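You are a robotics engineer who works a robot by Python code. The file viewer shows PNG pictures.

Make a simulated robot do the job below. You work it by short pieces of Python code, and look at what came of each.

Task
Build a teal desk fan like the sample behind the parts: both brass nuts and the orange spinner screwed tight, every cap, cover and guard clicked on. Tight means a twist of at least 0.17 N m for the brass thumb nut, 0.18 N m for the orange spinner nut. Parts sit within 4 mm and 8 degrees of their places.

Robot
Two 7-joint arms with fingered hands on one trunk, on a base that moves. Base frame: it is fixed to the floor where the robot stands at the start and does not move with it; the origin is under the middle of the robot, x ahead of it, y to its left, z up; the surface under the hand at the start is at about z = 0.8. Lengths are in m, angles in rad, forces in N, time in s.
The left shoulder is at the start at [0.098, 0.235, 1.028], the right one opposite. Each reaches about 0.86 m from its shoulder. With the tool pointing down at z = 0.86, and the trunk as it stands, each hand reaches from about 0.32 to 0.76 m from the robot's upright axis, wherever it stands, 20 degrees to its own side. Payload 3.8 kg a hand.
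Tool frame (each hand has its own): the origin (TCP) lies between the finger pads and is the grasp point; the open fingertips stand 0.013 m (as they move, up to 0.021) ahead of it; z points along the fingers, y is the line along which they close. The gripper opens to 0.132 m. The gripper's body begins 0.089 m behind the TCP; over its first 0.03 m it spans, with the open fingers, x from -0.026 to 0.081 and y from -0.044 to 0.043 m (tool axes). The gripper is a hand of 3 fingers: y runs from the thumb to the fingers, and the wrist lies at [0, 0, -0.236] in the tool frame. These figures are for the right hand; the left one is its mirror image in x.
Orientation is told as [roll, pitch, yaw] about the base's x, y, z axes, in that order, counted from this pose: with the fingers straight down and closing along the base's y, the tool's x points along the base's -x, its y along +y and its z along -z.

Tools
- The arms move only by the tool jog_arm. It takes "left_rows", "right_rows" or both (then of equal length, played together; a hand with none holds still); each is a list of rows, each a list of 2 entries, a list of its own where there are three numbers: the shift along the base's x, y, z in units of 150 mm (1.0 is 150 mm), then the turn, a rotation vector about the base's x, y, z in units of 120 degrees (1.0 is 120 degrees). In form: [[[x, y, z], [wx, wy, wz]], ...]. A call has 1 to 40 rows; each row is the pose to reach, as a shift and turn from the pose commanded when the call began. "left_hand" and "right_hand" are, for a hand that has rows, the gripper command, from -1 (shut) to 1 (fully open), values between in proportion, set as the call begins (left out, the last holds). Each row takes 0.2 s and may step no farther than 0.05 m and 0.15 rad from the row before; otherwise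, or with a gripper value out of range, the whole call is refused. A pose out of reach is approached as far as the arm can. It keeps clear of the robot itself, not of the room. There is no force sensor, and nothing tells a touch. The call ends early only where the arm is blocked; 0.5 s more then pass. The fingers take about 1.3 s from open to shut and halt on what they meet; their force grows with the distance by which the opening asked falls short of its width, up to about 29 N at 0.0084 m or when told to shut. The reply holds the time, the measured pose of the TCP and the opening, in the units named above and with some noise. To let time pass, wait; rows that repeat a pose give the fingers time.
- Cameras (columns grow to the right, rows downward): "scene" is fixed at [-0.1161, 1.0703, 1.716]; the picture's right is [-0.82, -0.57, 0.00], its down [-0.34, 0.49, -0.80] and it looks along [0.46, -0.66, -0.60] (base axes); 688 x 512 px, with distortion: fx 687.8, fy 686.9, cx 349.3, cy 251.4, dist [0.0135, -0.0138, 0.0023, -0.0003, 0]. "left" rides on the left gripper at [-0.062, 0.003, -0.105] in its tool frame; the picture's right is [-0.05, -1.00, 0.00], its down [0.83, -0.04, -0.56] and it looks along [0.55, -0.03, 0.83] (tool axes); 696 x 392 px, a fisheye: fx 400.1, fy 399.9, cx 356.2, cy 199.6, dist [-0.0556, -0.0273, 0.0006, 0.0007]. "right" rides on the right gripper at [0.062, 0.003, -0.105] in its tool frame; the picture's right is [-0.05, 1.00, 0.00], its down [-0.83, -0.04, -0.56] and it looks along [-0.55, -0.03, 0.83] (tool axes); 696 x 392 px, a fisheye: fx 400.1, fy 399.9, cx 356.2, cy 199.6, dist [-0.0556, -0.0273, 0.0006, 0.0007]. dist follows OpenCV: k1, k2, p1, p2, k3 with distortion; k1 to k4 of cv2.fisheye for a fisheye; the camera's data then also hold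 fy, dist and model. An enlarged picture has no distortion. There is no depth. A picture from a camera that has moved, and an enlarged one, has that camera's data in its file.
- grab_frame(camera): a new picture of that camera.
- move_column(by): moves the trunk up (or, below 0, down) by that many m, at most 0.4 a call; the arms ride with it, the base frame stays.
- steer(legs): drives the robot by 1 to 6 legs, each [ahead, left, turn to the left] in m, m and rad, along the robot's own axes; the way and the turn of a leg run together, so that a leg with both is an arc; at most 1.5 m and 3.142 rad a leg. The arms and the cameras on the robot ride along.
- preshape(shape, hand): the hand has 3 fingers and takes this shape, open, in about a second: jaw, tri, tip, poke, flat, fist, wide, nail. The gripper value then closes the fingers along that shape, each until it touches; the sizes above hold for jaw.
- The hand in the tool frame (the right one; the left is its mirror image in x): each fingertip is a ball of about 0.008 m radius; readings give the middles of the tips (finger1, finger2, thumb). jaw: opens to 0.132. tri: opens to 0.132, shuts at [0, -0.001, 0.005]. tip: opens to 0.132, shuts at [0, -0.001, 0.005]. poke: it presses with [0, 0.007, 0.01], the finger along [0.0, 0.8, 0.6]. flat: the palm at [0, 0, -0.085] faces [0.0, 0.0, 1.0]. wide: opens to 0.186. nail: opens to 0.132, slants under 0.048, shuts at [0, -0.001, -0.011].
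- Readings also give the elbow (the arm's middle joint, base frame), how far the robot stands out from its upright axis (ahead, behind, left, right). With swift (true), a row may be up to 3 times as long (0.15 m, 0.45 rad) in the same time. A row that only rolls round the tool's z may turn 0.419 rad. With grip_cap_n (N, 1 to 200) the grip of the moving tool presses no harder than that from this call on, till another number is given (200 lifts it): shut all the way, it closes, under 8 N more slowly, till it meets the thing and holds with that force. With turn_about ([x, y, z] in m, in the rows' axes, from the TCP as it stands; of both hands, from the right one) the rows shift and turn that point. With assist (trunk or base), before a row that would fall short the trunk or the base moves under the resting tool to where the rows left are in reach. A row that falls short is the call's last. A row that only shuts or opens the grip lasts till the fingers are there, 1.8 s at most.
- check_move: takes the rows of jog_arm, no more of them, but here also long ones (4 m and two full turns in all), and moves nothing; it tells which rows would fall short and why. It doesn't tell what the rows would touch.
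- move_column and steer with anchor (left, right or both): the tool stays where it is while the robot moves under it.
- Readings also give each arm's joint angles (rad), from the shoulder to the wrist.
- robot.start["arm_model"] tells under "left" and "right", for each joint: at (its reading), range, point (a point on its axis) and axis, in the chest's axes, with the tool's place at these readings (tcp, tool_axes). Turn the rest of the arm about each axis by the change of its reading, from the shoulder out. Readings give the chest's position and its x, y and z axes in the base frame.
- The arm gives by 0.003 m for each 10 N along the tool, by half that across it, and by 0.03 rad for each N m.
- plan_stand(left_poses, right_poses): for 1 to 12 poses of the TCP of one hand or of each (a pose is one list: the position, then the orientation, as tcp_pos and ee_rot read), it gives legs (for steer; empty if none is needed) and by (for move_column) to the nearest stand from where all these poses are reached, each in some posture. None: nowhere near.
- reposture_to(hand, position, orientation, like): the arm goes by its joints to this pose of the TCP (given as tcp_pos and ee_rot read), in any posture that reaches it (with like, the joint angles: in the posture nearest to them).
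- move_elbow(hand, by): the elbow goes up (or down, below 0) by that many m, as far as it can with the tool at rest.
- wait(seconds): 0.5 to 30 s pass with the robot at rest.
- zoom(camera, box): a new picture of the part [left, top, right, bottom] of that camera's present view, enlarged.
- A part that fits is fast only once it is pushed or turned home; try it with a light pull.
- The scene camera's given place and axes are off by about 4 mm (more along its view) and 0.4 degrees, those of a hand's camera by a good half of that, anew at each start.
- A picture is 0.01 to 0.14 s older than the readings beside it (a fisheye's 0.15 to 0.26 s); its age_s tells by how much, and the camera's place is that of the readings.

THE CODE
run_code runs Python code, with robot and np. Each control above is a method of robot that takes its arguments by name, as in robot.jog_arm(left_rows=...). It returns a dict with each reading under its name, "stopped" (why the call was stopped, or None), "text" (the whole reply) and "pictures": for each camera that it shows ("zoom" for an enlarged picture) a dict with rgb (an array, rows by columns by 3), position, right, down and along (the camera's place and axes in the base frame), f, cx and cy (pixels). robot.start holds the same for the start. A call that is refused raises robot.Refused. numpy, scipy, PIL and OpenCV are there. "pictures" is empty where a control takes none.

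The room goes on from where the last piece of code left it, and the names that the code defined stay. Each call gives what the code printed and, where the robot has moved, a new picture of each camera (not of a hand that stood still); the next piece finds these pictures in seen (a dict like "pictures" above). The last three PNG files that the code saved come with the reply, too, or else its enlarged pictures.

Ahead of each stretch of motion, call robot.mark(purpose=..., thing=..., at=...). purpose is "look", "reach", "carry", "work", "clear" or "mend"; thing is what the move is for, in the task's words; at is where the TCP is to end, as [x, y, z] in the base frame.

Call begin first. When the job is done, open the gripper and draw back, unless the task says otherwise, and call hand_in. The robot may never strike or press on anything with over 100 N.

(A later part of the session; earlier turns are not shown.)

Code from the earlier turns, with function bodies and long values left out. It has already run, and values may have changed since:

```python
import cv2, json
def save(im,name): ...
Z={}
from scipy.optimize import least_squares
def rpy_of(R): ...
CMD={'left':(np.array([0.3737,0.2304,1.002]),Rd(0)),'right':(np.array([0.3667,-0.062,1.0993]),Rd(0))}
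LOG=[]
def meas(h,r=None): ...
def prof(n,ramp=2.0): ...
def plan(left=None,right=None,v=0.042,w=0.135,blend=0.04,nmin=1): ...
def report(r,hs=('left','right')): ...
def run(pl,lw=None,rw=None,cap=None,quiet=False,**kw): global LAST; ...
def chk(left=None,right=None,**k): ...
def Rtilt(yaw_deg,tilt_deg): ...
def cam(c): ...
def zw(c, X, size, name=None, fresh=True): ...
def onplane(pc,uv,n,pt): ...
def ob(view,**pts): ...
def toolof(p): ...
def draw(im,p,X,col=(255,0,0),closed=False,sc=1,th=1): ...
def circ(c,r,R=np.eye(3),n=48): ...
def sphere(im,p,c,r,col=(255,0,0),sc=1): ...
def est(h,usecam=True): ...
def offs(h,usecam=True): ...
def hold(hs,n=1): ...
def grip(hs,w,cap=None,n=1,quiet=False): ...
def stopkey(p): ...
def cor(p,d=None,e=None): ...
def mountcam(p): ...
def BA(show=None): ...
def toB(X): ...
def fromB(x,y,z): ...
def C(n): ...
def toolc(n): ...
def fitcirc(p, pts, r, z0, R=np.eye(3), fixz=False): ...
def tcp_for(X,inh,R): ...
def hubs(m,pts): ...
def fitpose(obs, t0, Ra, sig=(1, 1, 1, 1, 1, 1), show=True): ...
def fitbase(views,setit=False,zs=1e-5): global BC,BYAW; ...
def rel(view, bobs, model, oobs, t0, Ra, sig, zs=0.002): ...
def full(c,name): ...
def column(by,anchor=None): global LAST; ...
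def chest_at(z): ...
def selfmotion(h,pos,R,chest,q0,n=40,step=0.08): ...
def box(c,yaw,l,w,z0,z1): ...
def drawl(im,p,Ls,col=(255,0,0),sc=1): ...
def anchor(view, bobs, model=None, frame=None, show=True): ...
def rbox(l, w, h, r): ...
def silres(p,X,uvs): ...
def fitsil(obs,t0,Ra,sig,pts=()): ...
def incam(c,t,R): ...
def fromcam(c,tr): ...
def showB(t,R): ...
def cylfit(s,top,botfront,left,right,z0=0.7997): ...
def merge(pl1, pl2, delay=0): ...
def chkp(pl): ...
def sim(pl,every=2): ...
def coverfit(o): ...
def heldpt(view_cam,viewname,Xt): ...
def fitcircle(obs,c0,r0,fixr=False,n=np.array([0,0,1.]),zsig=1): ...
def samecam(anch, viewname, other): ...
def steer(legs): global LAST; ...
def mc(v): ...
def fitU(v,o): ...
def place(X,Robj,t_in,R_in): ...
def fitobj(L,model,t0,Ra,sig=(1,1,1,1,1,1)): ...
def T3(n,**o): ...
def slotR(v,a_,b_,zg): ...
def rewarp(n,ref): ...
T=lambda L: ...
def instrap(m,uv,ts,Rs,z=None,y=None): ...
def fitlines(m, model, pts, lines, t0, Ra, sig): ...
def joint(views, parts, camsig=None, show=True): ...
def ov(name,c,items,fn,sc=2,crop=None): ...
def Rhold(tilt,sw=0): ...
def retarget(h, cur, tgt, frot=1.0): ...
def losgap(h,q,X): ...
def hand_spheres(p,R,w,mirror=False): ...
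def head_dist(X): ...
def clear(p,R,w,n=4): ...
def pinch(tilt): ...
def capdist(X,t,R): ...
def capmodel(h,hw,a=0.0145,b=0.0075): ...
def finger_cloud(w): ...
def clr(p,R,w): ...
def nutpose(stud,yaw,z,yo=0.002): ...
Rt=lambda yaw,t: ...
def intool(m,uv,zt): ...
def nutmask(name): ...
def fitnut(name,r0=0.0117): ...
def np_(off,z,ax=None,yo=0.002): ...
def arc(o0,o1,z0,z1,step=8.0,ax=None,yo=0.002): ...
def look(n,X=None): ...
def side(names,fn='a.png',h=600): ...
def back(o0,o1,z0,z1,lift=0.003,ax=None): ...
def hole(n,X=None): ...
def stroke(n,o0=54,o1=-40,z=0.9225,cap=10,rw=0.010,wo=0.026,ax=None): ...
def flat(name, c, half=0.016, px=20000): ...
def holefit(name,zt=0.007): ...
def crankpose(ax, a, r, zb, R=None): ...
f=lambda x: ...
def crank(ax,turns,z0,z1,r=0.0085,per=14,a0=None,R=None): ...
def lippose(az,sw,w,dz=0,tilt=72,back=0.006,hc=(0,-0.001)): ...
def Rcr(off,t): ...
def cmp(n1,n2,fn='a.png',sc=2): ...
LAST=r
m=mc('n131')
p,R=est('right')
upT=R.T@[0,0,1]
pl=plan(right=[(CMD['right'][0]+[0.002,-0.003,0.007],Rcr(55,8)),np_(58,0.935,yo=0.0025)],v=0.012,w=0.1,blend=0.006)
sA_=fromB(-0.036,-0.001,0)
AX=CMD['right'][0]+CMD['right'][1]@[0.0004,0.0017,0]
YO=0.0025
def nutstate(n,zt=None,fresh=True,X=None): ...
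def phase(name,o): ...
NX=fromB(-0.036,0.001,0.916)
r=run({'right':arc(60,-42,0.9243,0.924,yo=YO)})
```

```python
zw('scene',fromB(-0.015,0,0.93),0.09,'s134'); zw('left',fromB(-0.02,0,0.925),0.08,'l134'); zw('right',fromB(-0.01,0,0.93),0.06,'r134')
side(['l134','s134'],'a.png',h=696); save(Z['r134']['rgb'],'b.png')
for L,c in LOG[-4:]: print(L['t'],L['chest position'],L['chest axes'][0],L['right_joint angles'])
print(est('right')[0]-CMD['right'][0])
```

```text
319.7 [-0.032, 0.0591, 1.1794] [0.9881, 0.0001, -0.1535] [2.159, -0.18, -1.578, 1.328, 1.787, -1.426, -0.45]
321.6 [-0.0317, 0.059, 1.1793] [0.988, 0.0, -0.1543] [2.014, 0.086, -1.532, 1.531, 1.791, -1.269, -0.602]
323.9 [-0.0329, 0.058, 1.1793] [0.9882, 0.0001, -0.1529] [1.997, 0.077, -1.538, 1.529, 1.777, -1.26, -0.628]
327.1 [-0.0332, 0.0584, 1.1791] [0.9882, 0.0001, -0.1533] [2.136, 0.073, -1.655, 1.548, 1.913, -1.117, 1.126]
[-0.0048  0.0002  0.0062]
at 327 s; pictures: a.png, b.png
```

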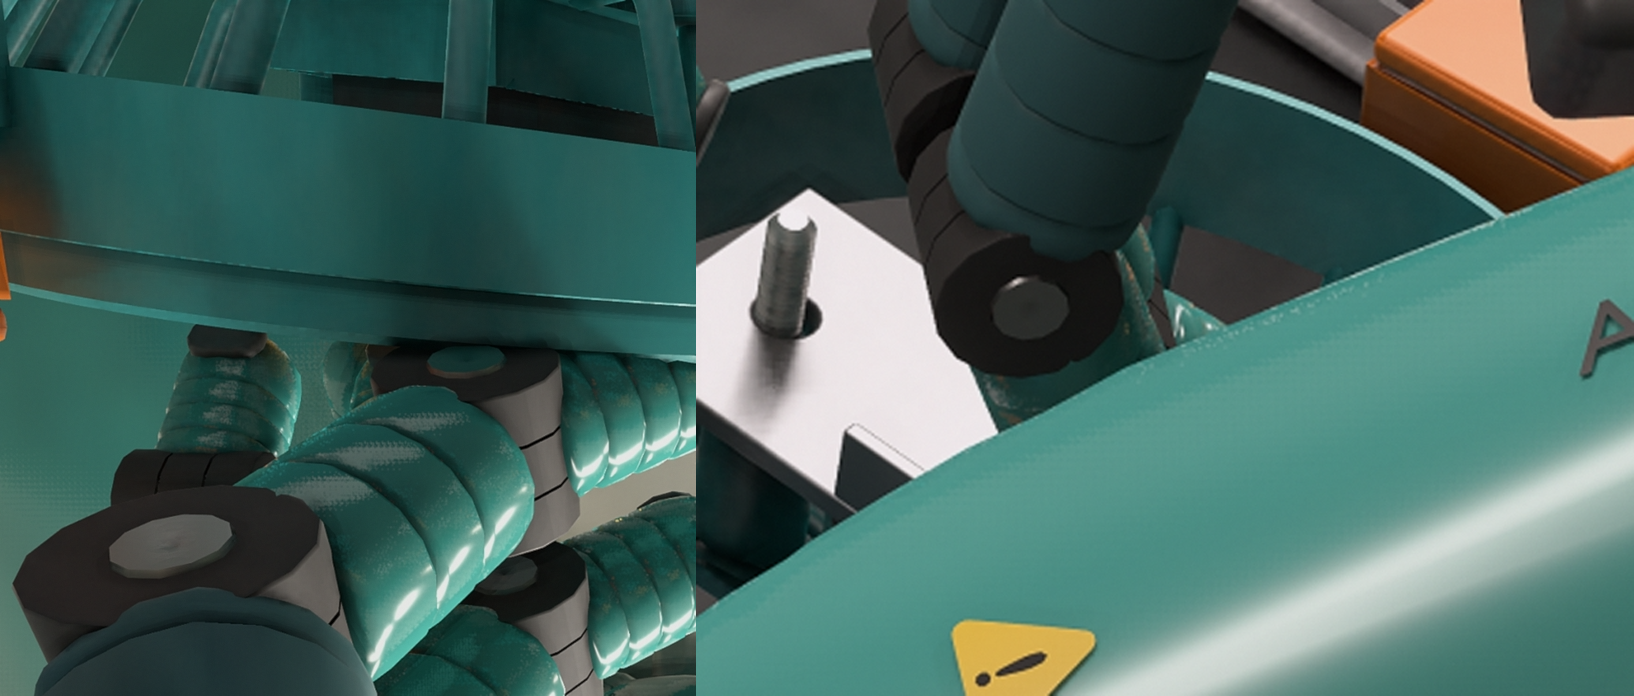

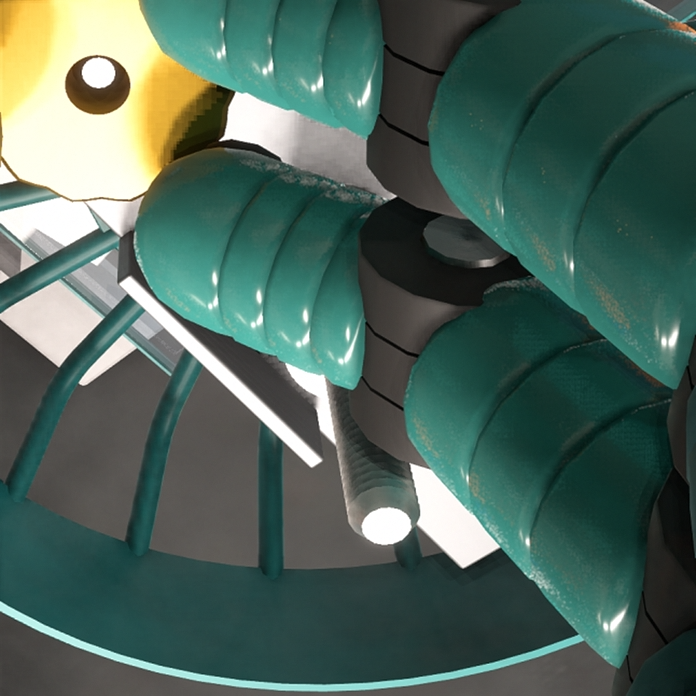

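```python
def backs(o0,o1,z0,zl,z1,step=8.4,ax=None):
    n=int(np.ceil(abs(o1-o0)/step))+1; s=prof(n,1.0)[0]
    return [np_(o0,zl-0.001,ax,YO)]+[np_(o0+(o1-o0)*u,zl,ax,YO) for u in s[:-1]]+[np_(o1,(zl+z1)/2,ax,YO),np_(o1,z1,ax,YO)]
r=run({'right':backs(-42,58,0.924,0.9325,0.9225)},rw=0.015); nutstate('n135')
r=run({'right':arc(58,-40,0.9225,0.9222,step=8.4,yo=YO)}); report(r,['left']); nutstate('n136')
side(['n135','n136'],'a.png',h=696)
```

```text
t 330.4 stopped None
  right [0.2617 0.2427 0.9246] err mm [-2.7  0.7  2.1] rpy [ 0.2  0.1 48.1] rerr [0.001 0.003 0.004] w 0.015 elbow [0.299, -0.041, 1.2482]
     q [1.998, 0.075, -1.55, 1.527, 1.778, -1.248, -0.6] tips [[0.0122, 0.0161, 0.0059], [-0.0122, 0.016, 0.0053], [-0.0007, -0.0171, 0.0034]]
n135 nut in tool [-0.8  2.  10. ] depth 2.43 phase 11.5 amp 0.23 R 11.89 cw angle mod 25.7 14.8
t 333.5 stopped None
  right [0.259  0.2423 0.9237] err mm [-1.6  0.2  1.5] rpy [  0.1   0.2 -50.1] rerr [0.004 0.002 0.   ] w 0.0145 elbow [0.2902, -0.0318, 1.281]
     q [2.119, 0.07, -1.66, 1.536, 1.909, -1.121, 1.086] tips [[0.012, 0.0167, 0.0051], [-0.0122, 0.016, 0.0053], [-0.0002, -0.0161, 0.0052]]
t 333.5 stopped None
  left [0.3731 0.2318 0.9266] err mm [-0.1 -1.2 -0.3] rpy [ 0.1 71.9 50.1] rerr [ 0.001 -0.001  0.002] w 0.046 elbow [0.2285, 0.4792, 1.0328]
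     q [0.915, 0.81, -0.681, 1.154, -0.857, 1.88, -0.178] tips [[-0.0119, 0.031, 0.0051], [0.0112, 0.031, 0.0047], [-0.0001, -0.0321, 0.0037]]
n136 nut in tool [-0.3  1.9  9. ] depth 2.22 phase 8.6 amp 0.23 R 11.53 cw angle mod 25.7 7.2
at 333 s; pictures: scene, right, a.png
```

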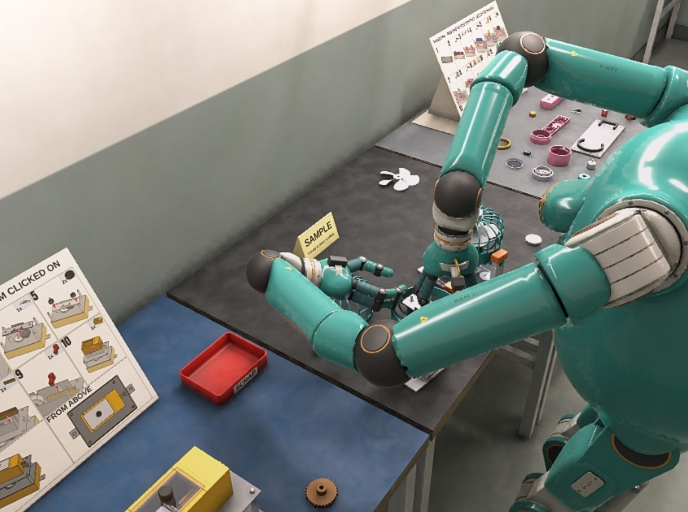

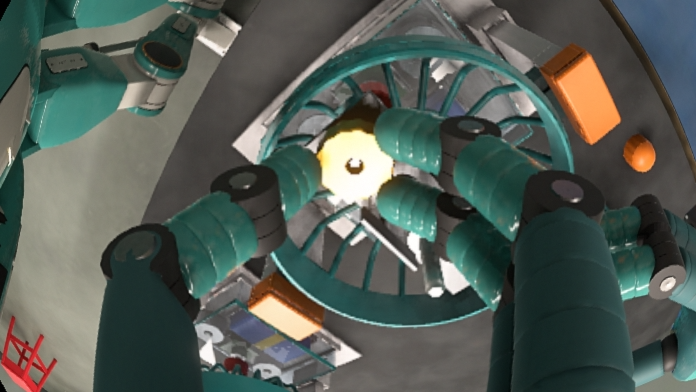

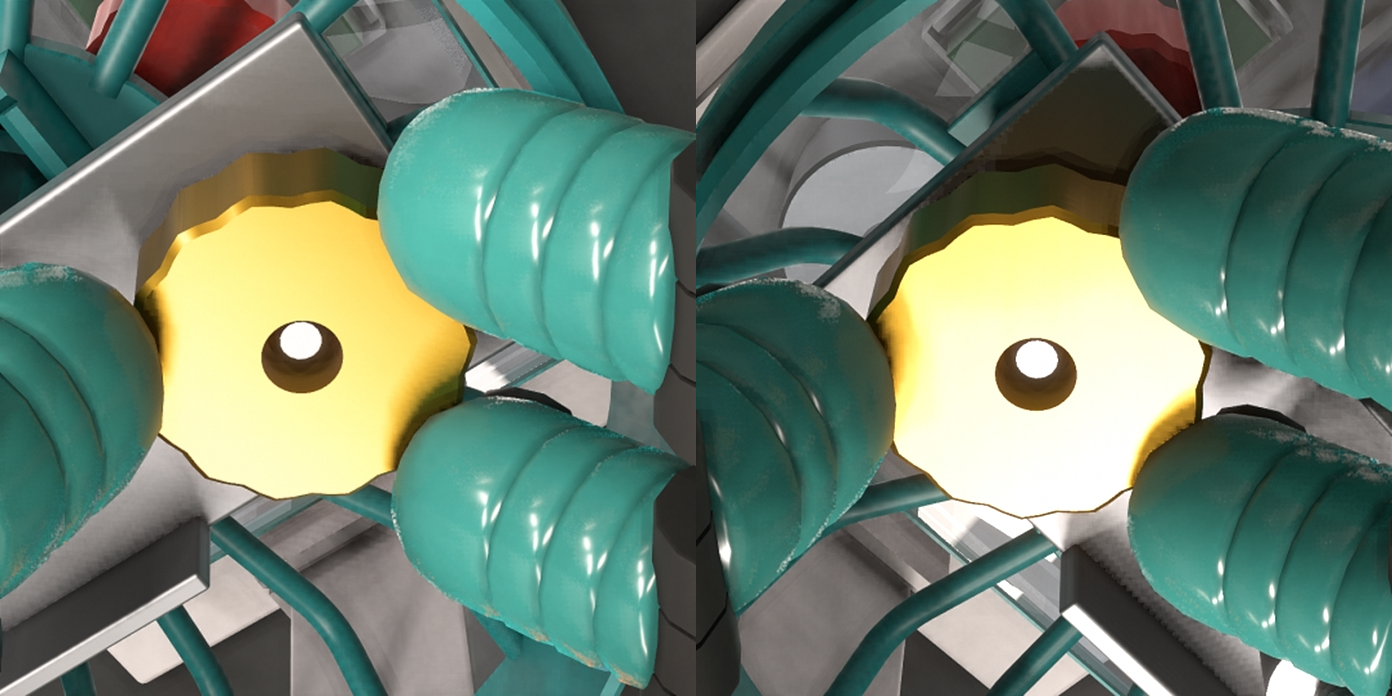

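```python
def cycle(o0,o1,zp,ax=None,lift=0.0085,cur=None):
    # from the end of a stroke (o1, pressed) back to o0, press, and stroke to o1
    cur=o1 if cur is None else cur; zl=zp+lift
    sb=prof(max(3,int(np.ceil(abs(o0-cur)/17))+1),1.0)[0]; sf=prof(max(3,int(np.ceil(abs(o0-o1)/13))+1),1.0)[0]
    rows=[np_(cur,zl-0.002,ax,YO)]+[np_(cur+(o0-cur)*u,zl if u<1 else zl-0.002,ax,YO) for u in sb]+[np_(o0,zp+0.001,ax,YO)]
    return rows+[np_(o0+(o1-o0)*u,zp-0.0002*u,ax,YO) for u in sf]
zp=0.9219
rows=cycle(58,-40,zp)+cycle(58,-40,zp-0.0002); print(len(rows))
r=run({'right':rows},swift=True); report(r,['left']); nutstate('n137'); side(['n136','n137'],'a.png',h=696)
```

```text
36
t 341.2 stopped None
  right [0.2578 0.2421 0.9236] err mm [-2.8  0.   2.1] rpy [  0.    0.  -50.1] rerr [ 0.     0.    -0.001] w 0.0161 elbow [0.2924, -0.0342, 1.2749]
     q [2.103, 0.07, -1.644, 1.541, 1.883, -1.136, 1.1] tips [[0.0121, 0.0172, 0.0055], [-0.0124, 0.0168, 0.0054], [-0.0009, -0.0171, 0.0037]]
t 341.2 stopped None
  left [0.3732 0.2319 0.9265] err mm [ 0.  -1.1 -0.4] rpy [ 0.1 71.9 50.1] rerr [ 0.001 -0.001  0.002] w 0.046 elbow [0.2285, 0.4792, 1.0328]
     q [0.915, 0.812, -0.681, 1.155, -0.857, 1.878, -0.178] tips [[-0.0119, 0.031, 0.0051], [0.0112, 0.031, 0.0047], [-0.0001, -0.0321, 0.0037]]
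n137 nut in tool [-0.7  2.4  7.1] depth 1.88 phase -2.7 amp 0.22 R 11.64 cw angle mod 25.7 21.7
at 341 s; pictures: scene, a.png
```

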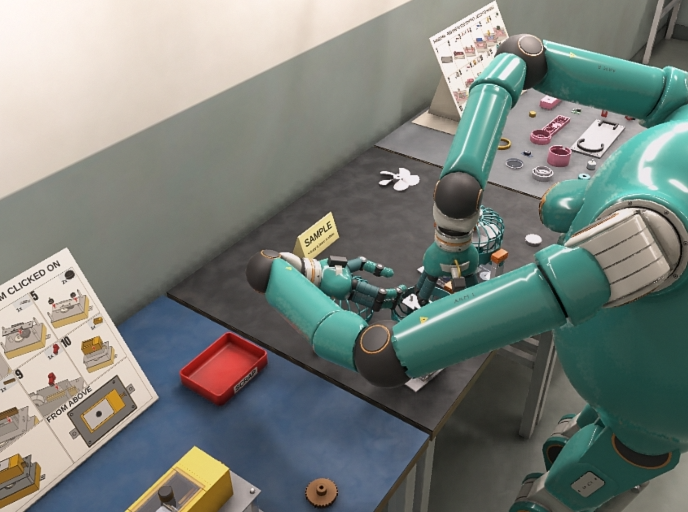

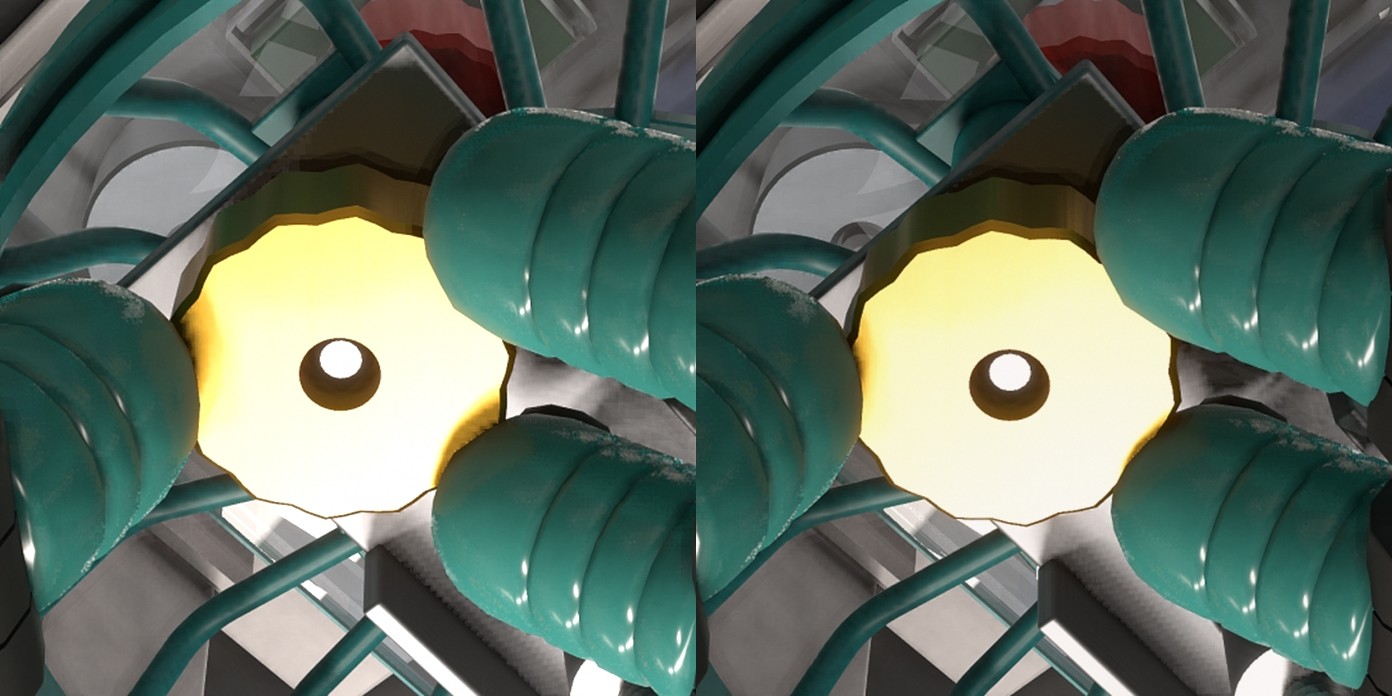

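```python
def nutstate(n,fresh=True,X=None):
    if fresh: zw('right',NX if X is None else X,0.05,n)
    try:
        o,t,d=holefit(n); k=0.00292/o[2]; m=mc(n); c=m['position']+(np.array([o[0],o[1],0.007])-m['position'])*k
        o,t,d=holefit(n,c[2]); ph,amp,rad=phase(n,np.r_[o[:2],c[2]]); yaw=np.degrees(LAST['right_ee_rot'][2]); a=(ph-yaw)%(360/14)
        print(n,'nut in tool',np.round(c*1000,1),'depth',round(d*1000,2),'phase',round(ph,1),'amp',round(amp,2),'R',round(rad,2),'cw angle mod 25.7',round(a,1))
        return c,d,a
    except Exception as e: print(n,'nofit',repr(e))
def brief(r):
    print('t',r['t'],r['stopped'],'errR',np.round((meas('right',r)[0]-CMD['right'][0])*1000,1),'errL',np.round((meas('left',r)[0]-CMD['left'][0])*1000,1),'w',r['right_width'],r['left_width'])
wrap=lambda a,P=360/14:(a+P/2)%P-P/2
prev=(None,0.00188,21.7); zp=0.9217; k=138
for i in range(2):
    r=run({'right':cycle(58,-40,zp)+cycle(58,-40,zp-0.0002)},swift=True,quiet=True); brief(r); zp-=0.0004
    s=nutstate('n%d'%k); k+=1
    if s is None: break
    slip=wrap(s[2]-prev[2]-196); print('slip',round(slip,1),'sank',round((prev[1]-s[1])*1000,2)); ok=abs(slip)<7 and prev[1]-s[1]>0.0002; prev=s
    if not ok or r['stopped']: break
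side(['n%d'%(k-2),'n%d'%(k-1)],'a.png',h=696)
```

```text
t 348.9 None errR [-2.5 -0.1  0.9] errL [ 0.1 -1.1 -0.1] w 0.0148 0.0464
n138 nut in tool [-0.2  1.9  6.7] depth 1.66 phase -10.6 amp 0.28 R 11.67 cw angle mod 25.7 14.2
slip 2.2 sank 0.22
t 356.7 None errR [-0.4  0.6  2.4] errL [-0.1 -1.2 -0.1] w 0.0153 0.0463
n139 nut in tool [-0.1  1.7  8.6] depth 1.27 phase -9.4 amp 0.19 R 11.62 cw angle mod 25.7 14.9
slip 10.5 sank 0.39
at 357 s; pictures: scene, a.png
```

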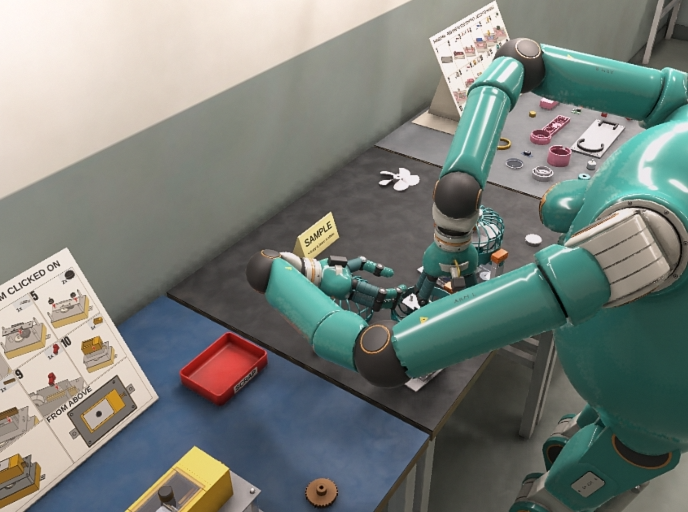

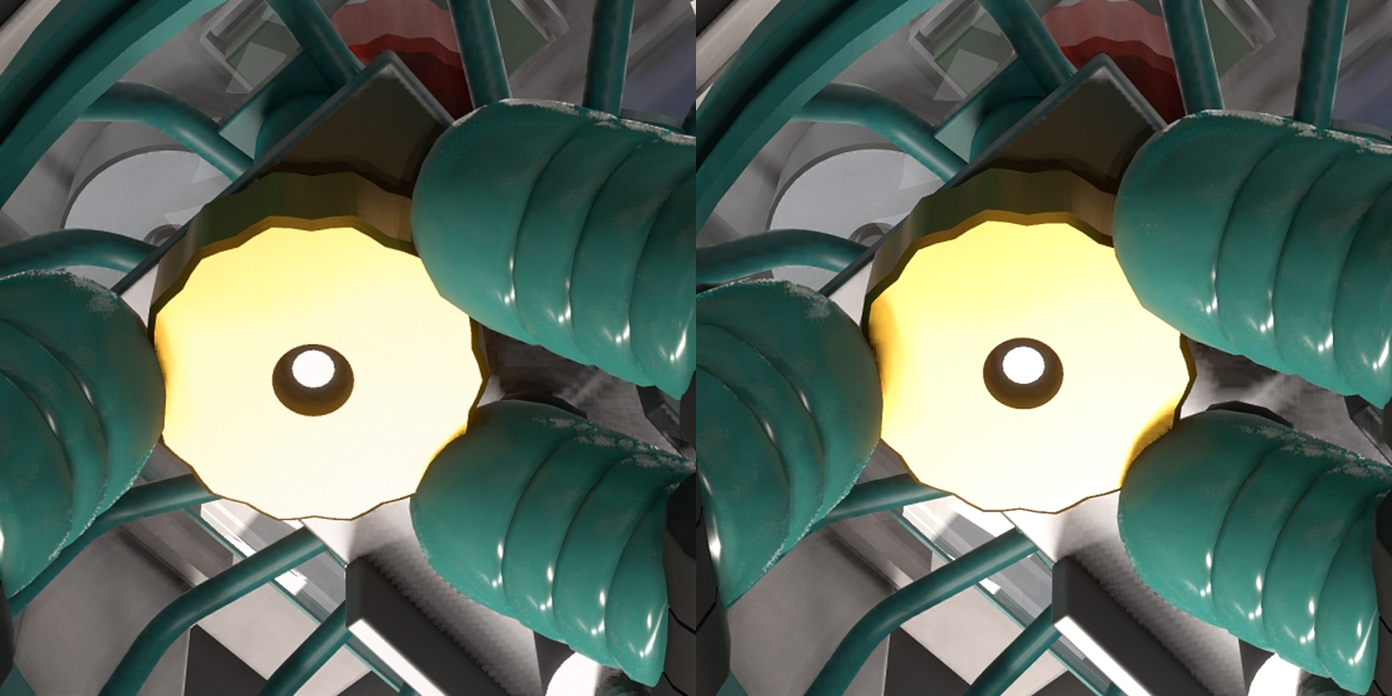

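```python
for i in range(3):
    r=run({'right':cycle(58,-40,zp)+cycle(58,-40,zp-0.0002)},swift=True,quiet=True); brief(r); zp-=0.0004
    s=nutstate('n%d'%k); k+=1
    if s is None: break
    slip=wrap(s[2]-prev[2]-196); print('slip',round(slip,1),'sank',round((prev[1]-s[1])*1000,2)); ok=prev[1]-s[1]>0.00024; prev=s
    if not ok or r['stopped']: break
side(['n%d'%(k-2),'n%d'%(k-1)],'a.png',h=696)
```

```text
t 364.4 None errR [-0.6  0.4  2.5] errL [-0.1 -1.1 -0.1] w 0.0143 0.0464
n140 nut in tool [-0.3  1.2  8.3] depth 0.98 phase -2.3 amp 0.23 R 11.73 cw angle mod 25.7 21.9
slip -9.0 sank 0.28
t 372.1 None errR [-2.2 -1.4 -1.1] errL [ 0.2 -1.  -0.4] w 0.0156 0.0464
n141 nut in tool [-3.   1.9  6.7] depth 0.73 phase -10.6 amp 0.22 R 11.39 cw angle mod 25.7 13.8
slip 1.6 sank 0.26
t 379.7 None errR [-1.2  0.5  1.6] errL [-0.1 -1.2 -0.1] w 0.0164 0.0463
n142 nut in tool [-1.4  1.4  6.6] depth 0.47 phase 1.8 amp 0.21 R 11.64 cw angle mod 25.7 0.3
slip -3.8 sank 0.25
at 380 s; pictures: scene, a.png
```

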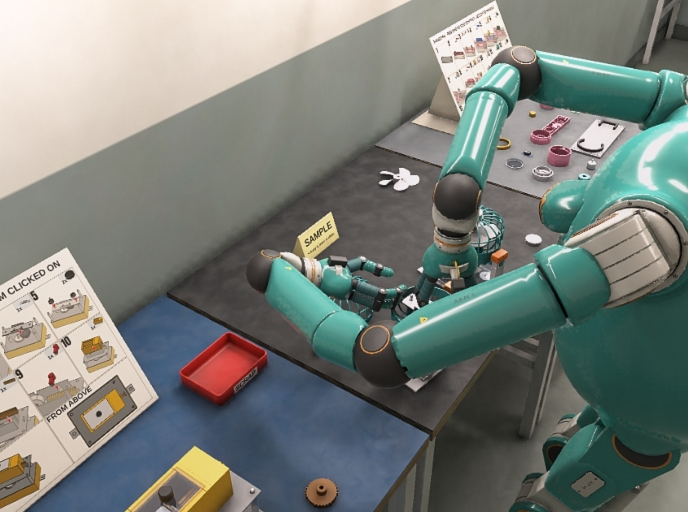

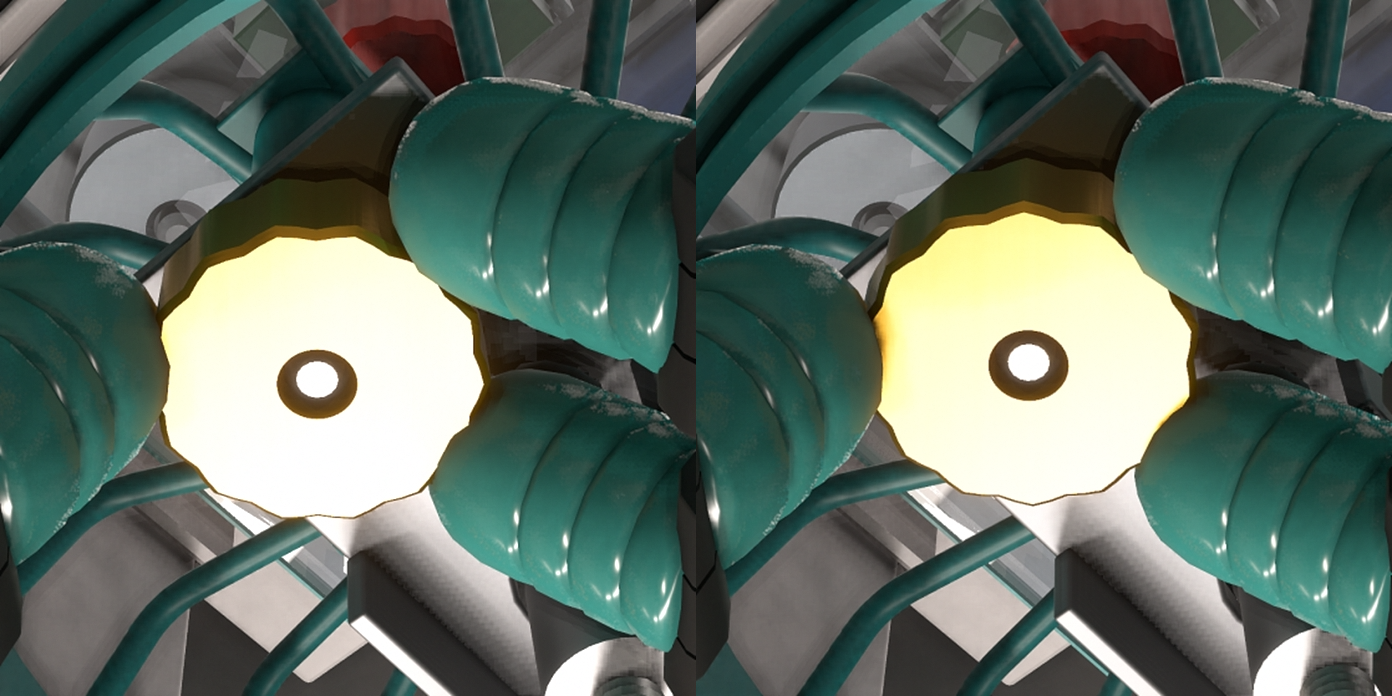

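```python
for i in range(4):
    r=run({'right':cycle(58,-40,zp)},swift=True,quiet=True); brief(r); zp-=0.00015
    s=nutstate('n%d'%k); k+=1
    if s is None: break
    slip=wrap(s[2]-prev[2]-98); print('slip',round(slip,1),'turned mod',round(wrap(s[2]-prev[2]),1),'sank',round((prev[1]-s[1])*1000,2)); ok=abs(slip)<3.5 and prev[1]-s[1]>0.00006; prev=s
    if not ok or r['stopped']: break
side(['n%d'%(k-2),'n%d'%(k-1)],'a.png',h=696)
```

```text
t 383.9 None errR [-1.9  0.9  0.6] errL [-0.1 -1.3 -0.2] w 0.0144 0.0464
n143 nut in tool [-1.9  2.1  6.6] depth 0.39 phase -6.2 amp 0.25 R 11.7 cw angle mod 25.7 18.1
slip -3.0 turned mod -7.9 sank 0.08
t 388.0 None errR [-1.7  0.8  0.3] errL [ 0.1 -1.  -0.3] w 0.016 0.0466
n144 nut in tool [-3.7  1.9  6.1] depth 0.34 phase 6.2 amp 0.22 R 11.52 cw angle mod 25.7 5.1
slip -8.2 turned mod 12.6 sank 0.05
at 388 s; pictures: scene, a.png
```

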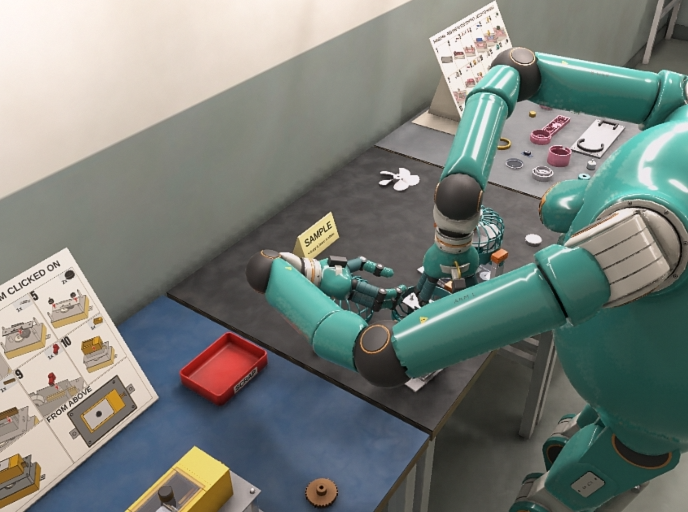

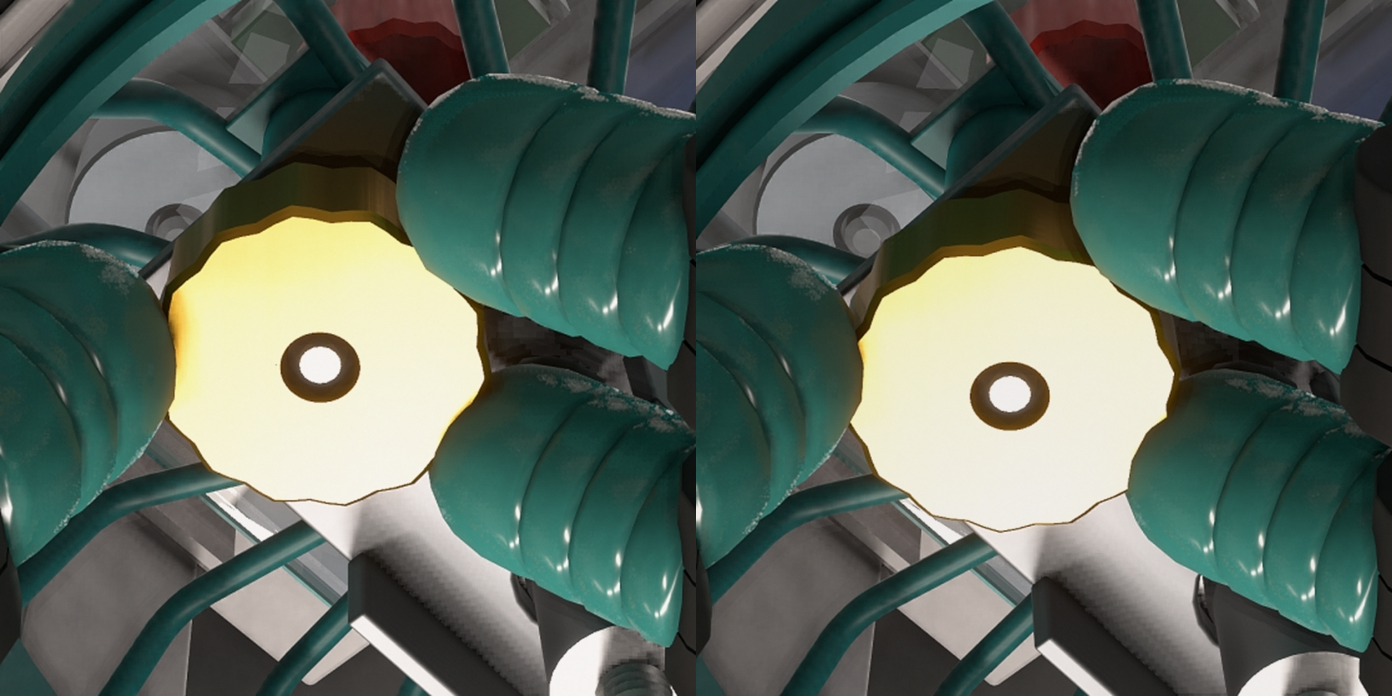

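```python
AX=AX+[0.0008,-0.0016,0]; YO=0.002
def regrip(cur,o0,zg,zl=0.927,ax=None):
    sb=prof(max(3,int(np.ceil(abs(o0-cur)/8.0))+1),1.0)[0]
    return [np_(cur,zl-0.002,ax,YO)]+[np_(cur+(o0-cur)*u,zl if u<0.8 else zl-(zl-zg)*(u-0.8)*2.5,ax,YO) for u in sb]+[np_(o0,zg,ax,YO)]
robot.mark(purpose='work',thing='brass thumb nut',at=np_(-38,0.918,yo=YO)[0].tolist())
r=run({'right':regrip(-40,-2,0.9192)},rw=0.0215,quiet=True); brief(r); s0=nutstate('n145')
r=run({'right':[np_(-2,0.9190,yo=YO)]},rw=0.0,cap=20); s1=nutstate('n146')
side(['n145','n146'],'a.png',h=696)
```

```text
t 390.0 None errR [-1.7 -1.6  0.9] errL [ 0.4 -1.  -0.3] w 0.0212 0.0461
n145 nut in tool [0.2 2.  5.9] depth 0.34 phase -6.3 amp 0.24 R 11.82 cw angle mod 25.7 5.7
t 391.0 stopped None
  right [0.2606 0.2389 0.9197] err mm [-2.3 -1.2  0.7] rpy [  0.    0.2 -12. ] rerr [0.001 0.003 0.002] w 0.0166 elbow [0.3055, -0.0451, 1.2377]
     q [1.957, 0.077, -1.527, 1.539, 1.73, -1.279, 0.464] tips [[0.0113, 0.0167, 0.0049], [-0.0125, 0.0145, 0.0053], [0.0003, -0.016, 0.0046]]
n146 nut in tool [0.3 2.6 4.4] depth 0.34 phase -5.9 amp 0.23 R 11.8 cw angle mod 25.7 6.1
at 391 s; pictures: scene, right, a.png
```

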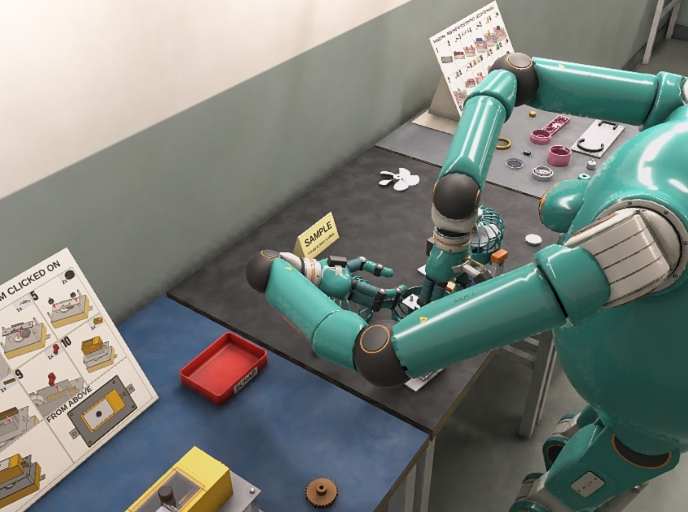

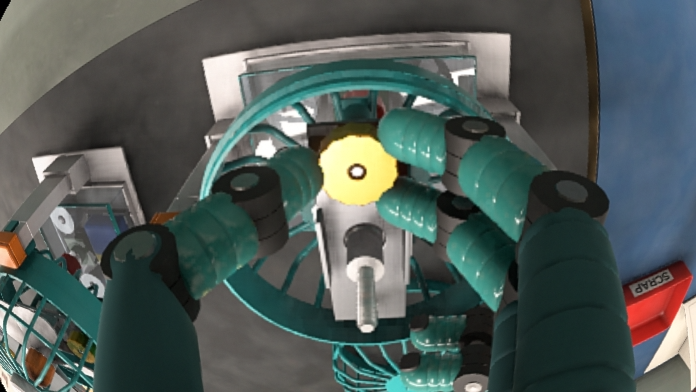

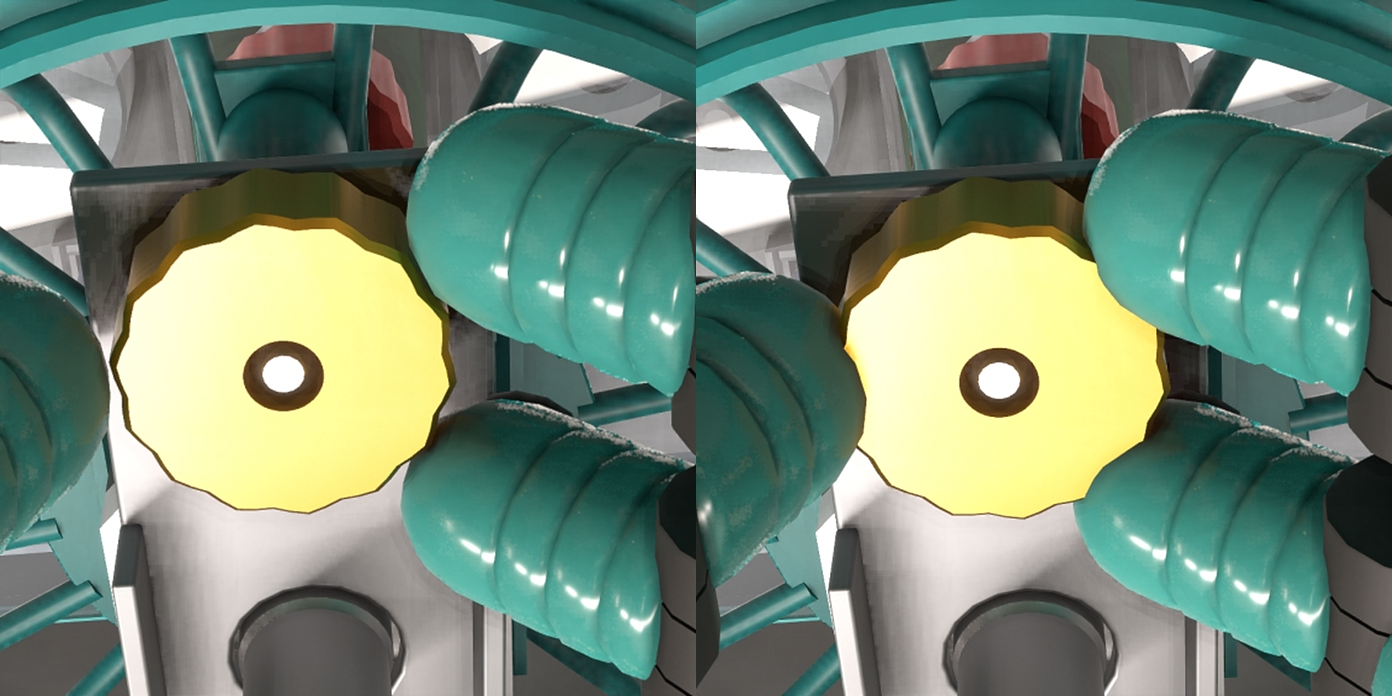

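```python
r=run({'right':arc(-2,-20,0.9190,0.9183,step=6,yo=YO)}); brief(r); s2=nutstate('n147')
r=run({'right':arc(-20,-38,0.9183,0.918,step=6,yo=YO)}); brief(r); s3=nutstate('n148')
side(['n147','n148'],'a.png',h=696)
```

```text
t 392.1 stopped None
  right [0.2605 0.2411 0.9187] err mm [-1.8  0.8  0.4] rpy [  0.1  -0.1 -30.1] rerr [-0.    -0.002  0.   ] w 0.0166 elbow [0.3034, -0.0446, 1.2356]
     q [1.967, 0.073, -1.532, 1.541, 1.735, -1.272, 0.784] tips [[0.0113, 0.0167, 0.0049], [-0.0125, 0.0145, 0.0053], [0.0003, -0.016, 0.0046]]
t 392.1 None errR [-1.8  0.8  0.4] errL [ 0.3 -1.  -0.5] w 0.0166 0.0461
n147 nut in tool [0.  2.6 4.7] depth 0.3 phase -5.7 amp 0.22 R 11.78 cw angle mod 25.7 24.4
t 393.3 stopped None
  right [0.2591 0.2393 0.9172] err mm [-2.7 -1.4 -0.8] rpy [  0.1   0.  -48.3] rerr [ 0.001 -0.001 -0.003] w 0.0166 elbow [0.3032, -0.0399, 1.2448]
     q [1.991, 0.073, -1.555, 1.546, 1.758, -1.246, 1.103] tips [[0.0113, 0.0167, 0.0049], [-0.0125, 0.0145, 0.0053], [0.0003, -0.016, 0.0046]]
t 393.3 None errR [-2.7 -1.4 -0.8] errL [ 0.3 -1.  -0.1] w 0.0166 0.0461
n148 nut in tool [0.3 2.6 4.4] depth 0.24 phase -6.1 amp 0.22 R 11.63 cw angle mod 25.7 16.5
at 393 s; pictures: scene, right, a.png
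```

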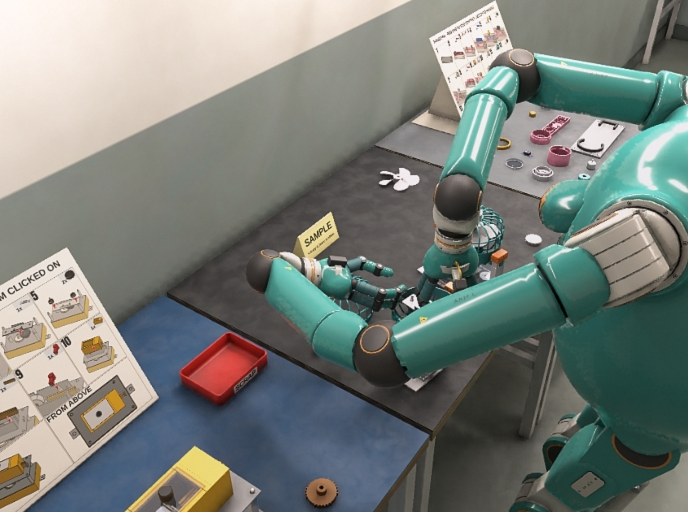

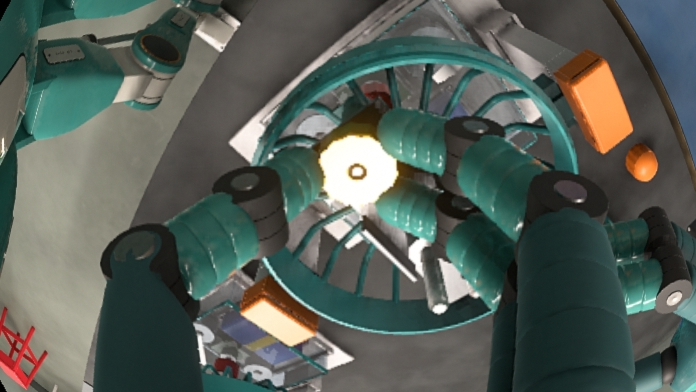

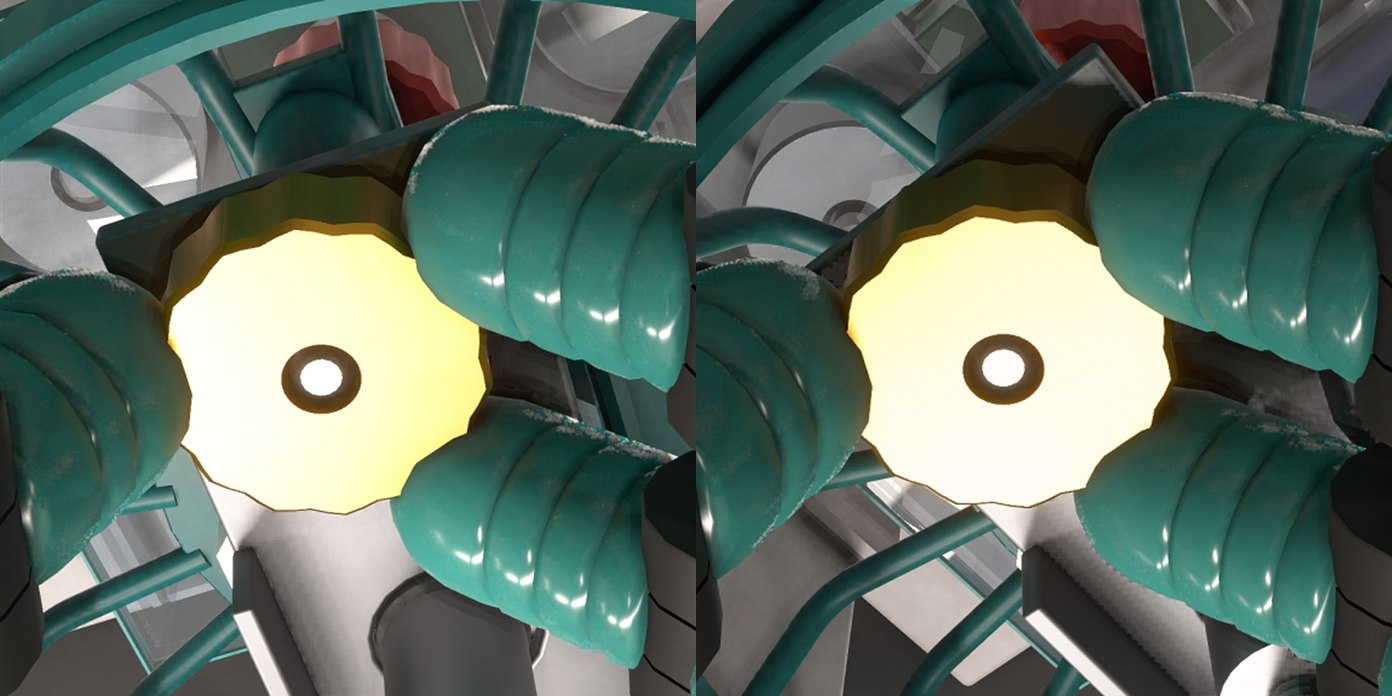

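```python
def tstroke(o0,o1,zg,cap=20,ax=None,zl=None,wo=0.019):
    global k
    cur=np.degrees(rpy_of(CMD['right'][1])[2])+10.1
    r=run({'right':regrip(cur,o0,zg,zl=zl or zg+0.007,ax=ax)},rw=wo,quiet=True); a=nutstate('n%d'%k); k+=1
    r=run({'right':[np_(o0,zg,ax,YO)]+arc(o0,o1,zg,zg-0.0008,step=7.5,ax=ax,yo=YO)},rw=0.0,cap=cap,quiet=True); brief(r); print(r['right_fingertips']); b=nutstate('n%d'%k); k+=1
    if a is None or b is None: return None
    sl=wrap(b[2]-a[2]-(o0-o1)); print('   slip',round(sl,1),'turned mod',round(wrap(b[2]-a[2]),1)); return sl
k=149
for i in range(3):
    sl=tstroke(8,-40,0.9186)
    if sl is None or abs(sl)>2.0 or LAST['stopped']: break
side(['n%d'%(k-2),'n%d'%(k-1)],'a.png',h=696)
```

```text
n149 nut in tool [-0.1  2.1  6.6] depth 0.25 phase -12.3 amp 0.24 R 11.76 cw angle mod 25.7 15.8
t 397.6 None errR [-1.5 -0.5 -0.9] errL [ 0.  -0.9 -0.3] w 0.0174 0.0461
[[0.0113, 0.0165, 0.0047], [-0.012, 0.0153, 0.0041], [-0.0003, -0.016, 0.0029]]
n150 nut in tool [-0.4  2.4  3.9] depth 0.16 phase 12.4 amp 0.23 R 11.42 cw angle mod 25.7 11.3
   slip -1.1 turned mod -4.5
n151 nut in tool [0.8 2.4 4.4] depth 0.17 phase 7.6 amp 0.24 R 11.74 cw angle mod 25.7 10.0
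t 402.2 None errR [-1.7 -0.6 -0.5] errL [ 0.1 -1.1 -0.3] w 0.0185 0.0465
[[0.0124, 0.0184, 0.0045], [-0.0126, 0.0148, 0.0046], [-0.0005, -0.0163, 0.0035]]
n152 nut in tool [0.7 2.2 4. ] depth 0.04 phase 7.0 amp 0.23 R 11.44 cw angle mod 25.7 5.7
   slip -0.8 turned mod -4.2
n153 nut in tool [0.8 2.1 7.6] depth 0.06 phase 3.1 amp 0.26 R 11.76 cw angle mod 25.7 5.2
t 406.8 None errR [-3.3  0.8  1.1] errL [-2.1 -2.7  0.8] w 0.0192 0.0468
[[0.0119, 0.0172, 0.0042], [-0.0123, 0.0158, 0.0043], [-0.0005, -0.0163, 0.0035]]
n154 nut in tool [0.6 2.3 7. ] depth -0.04 phase 0.6 amp 0.23 R 11.72 cw angle mod 25.7 25.0
   slip -2.5 turned mod -5.9
at 407 s; pictures: scene, a.png
```

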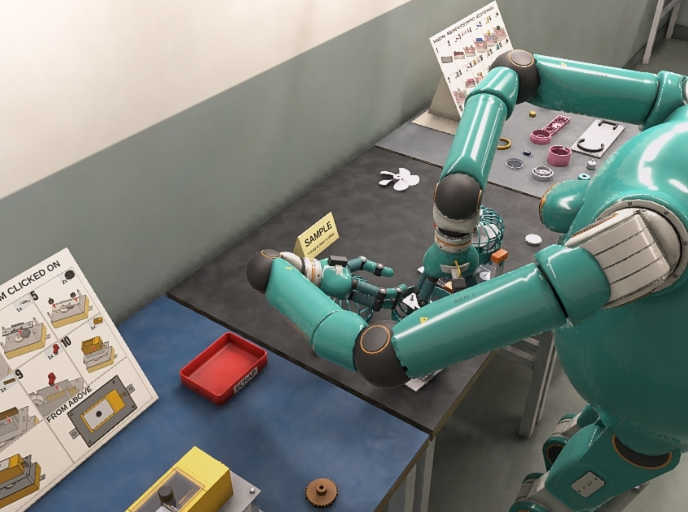

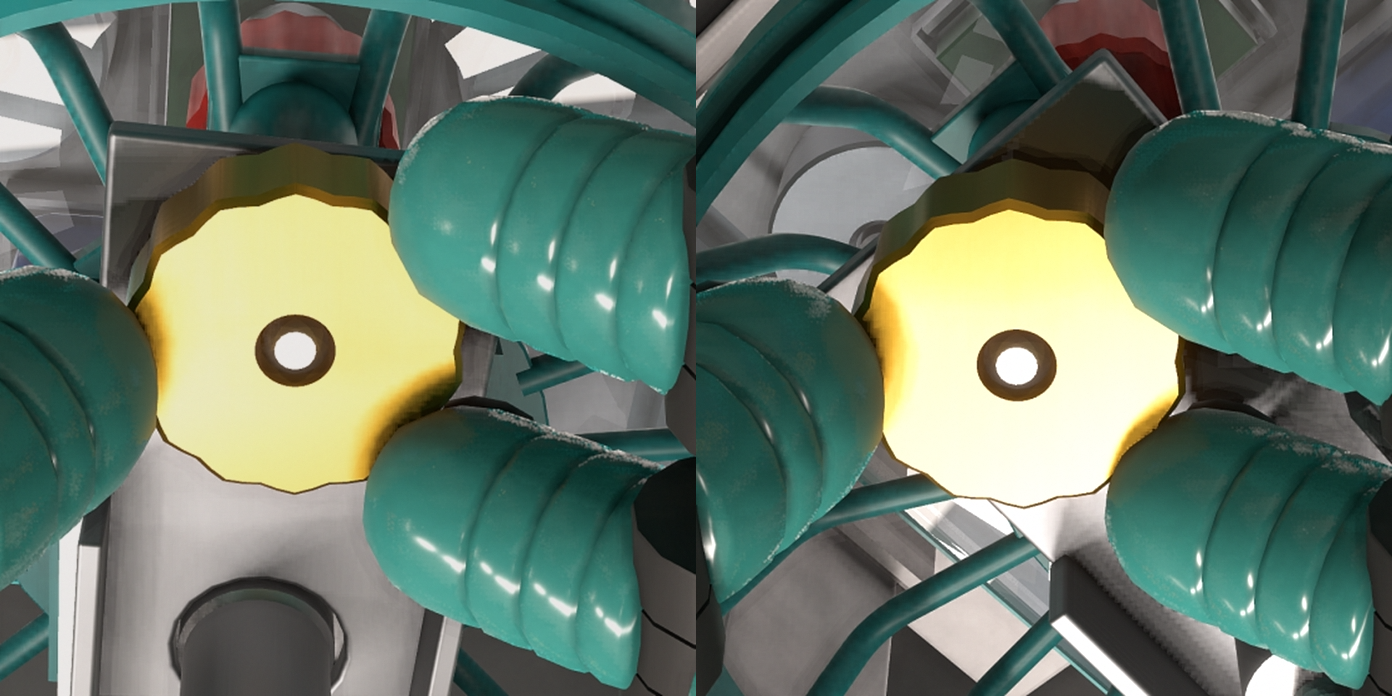

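```python
sl=tstroke(2,-38,0.9182,wo=0.0215)
side(['n%d'%(k-2),'n%d'%(k-1)],'a.png',h=696); report(LAST)
```

```text
n155 nut in tool [-0.4  2.5  6.5] depth -0.03 phase -9.8 amp 0.24 R 11.79 cw angle mod 25.7 24.4
t 411.4 None errR [-1.3 -0.   1.3] errL [-1.6 -1.2  0.1] w 0.0162 0.0463
[[0.0122, 0.0152, 0.0056], [-0.0121, 0.0162, 0.0043], [0.0001, -0.0161, 0.0034]]
n156 nut in tool [-1.8  2.4  4.1] depth -0.1 phase 11.7 amp 0.2 R 11.49 cw angle mod 25.7 8.5
   slip -4.4 turned mod 9.9
t 411.4 stopped None
  left [0.3716 0.2318 0.927 ] err mm [-1.6 -1.2  0.1] rpy [-0.3 72.  49.5] rerr [-0.001 -0.002 -0.001] w 0.0463 elbow [0.2308, 0.4809, 1.0325]
     q [0.915, 0.81, -0.681, 1.15, -0.859, 1.88, -0.182] tips [[-0.0122, 0.0308, 0.0054], [0.0112, 0.031, 0.0047], [-0.0001, -0.0321, 0.0037]]
  right [0.2605 0.2407 0.9187] err mm [-1.3 -0.   1.3] rpy [  0.2   0.2 -48.3] rerr [ 0.005 -0.001 -0.004] w 0.0162 elbow [0.3057, -0.0431, 1.2385]
     q [1.963, 0.073, -1.536, 1.539, 1.737, -1.265, 1.098] tips [[0.0122, 0.0152, 0.0056], [-0.0121, 0.0162, 0.0043], [0.0001, -0.0161, 0.0034]]
at 412 s; pictures: scene, right, a.png
```

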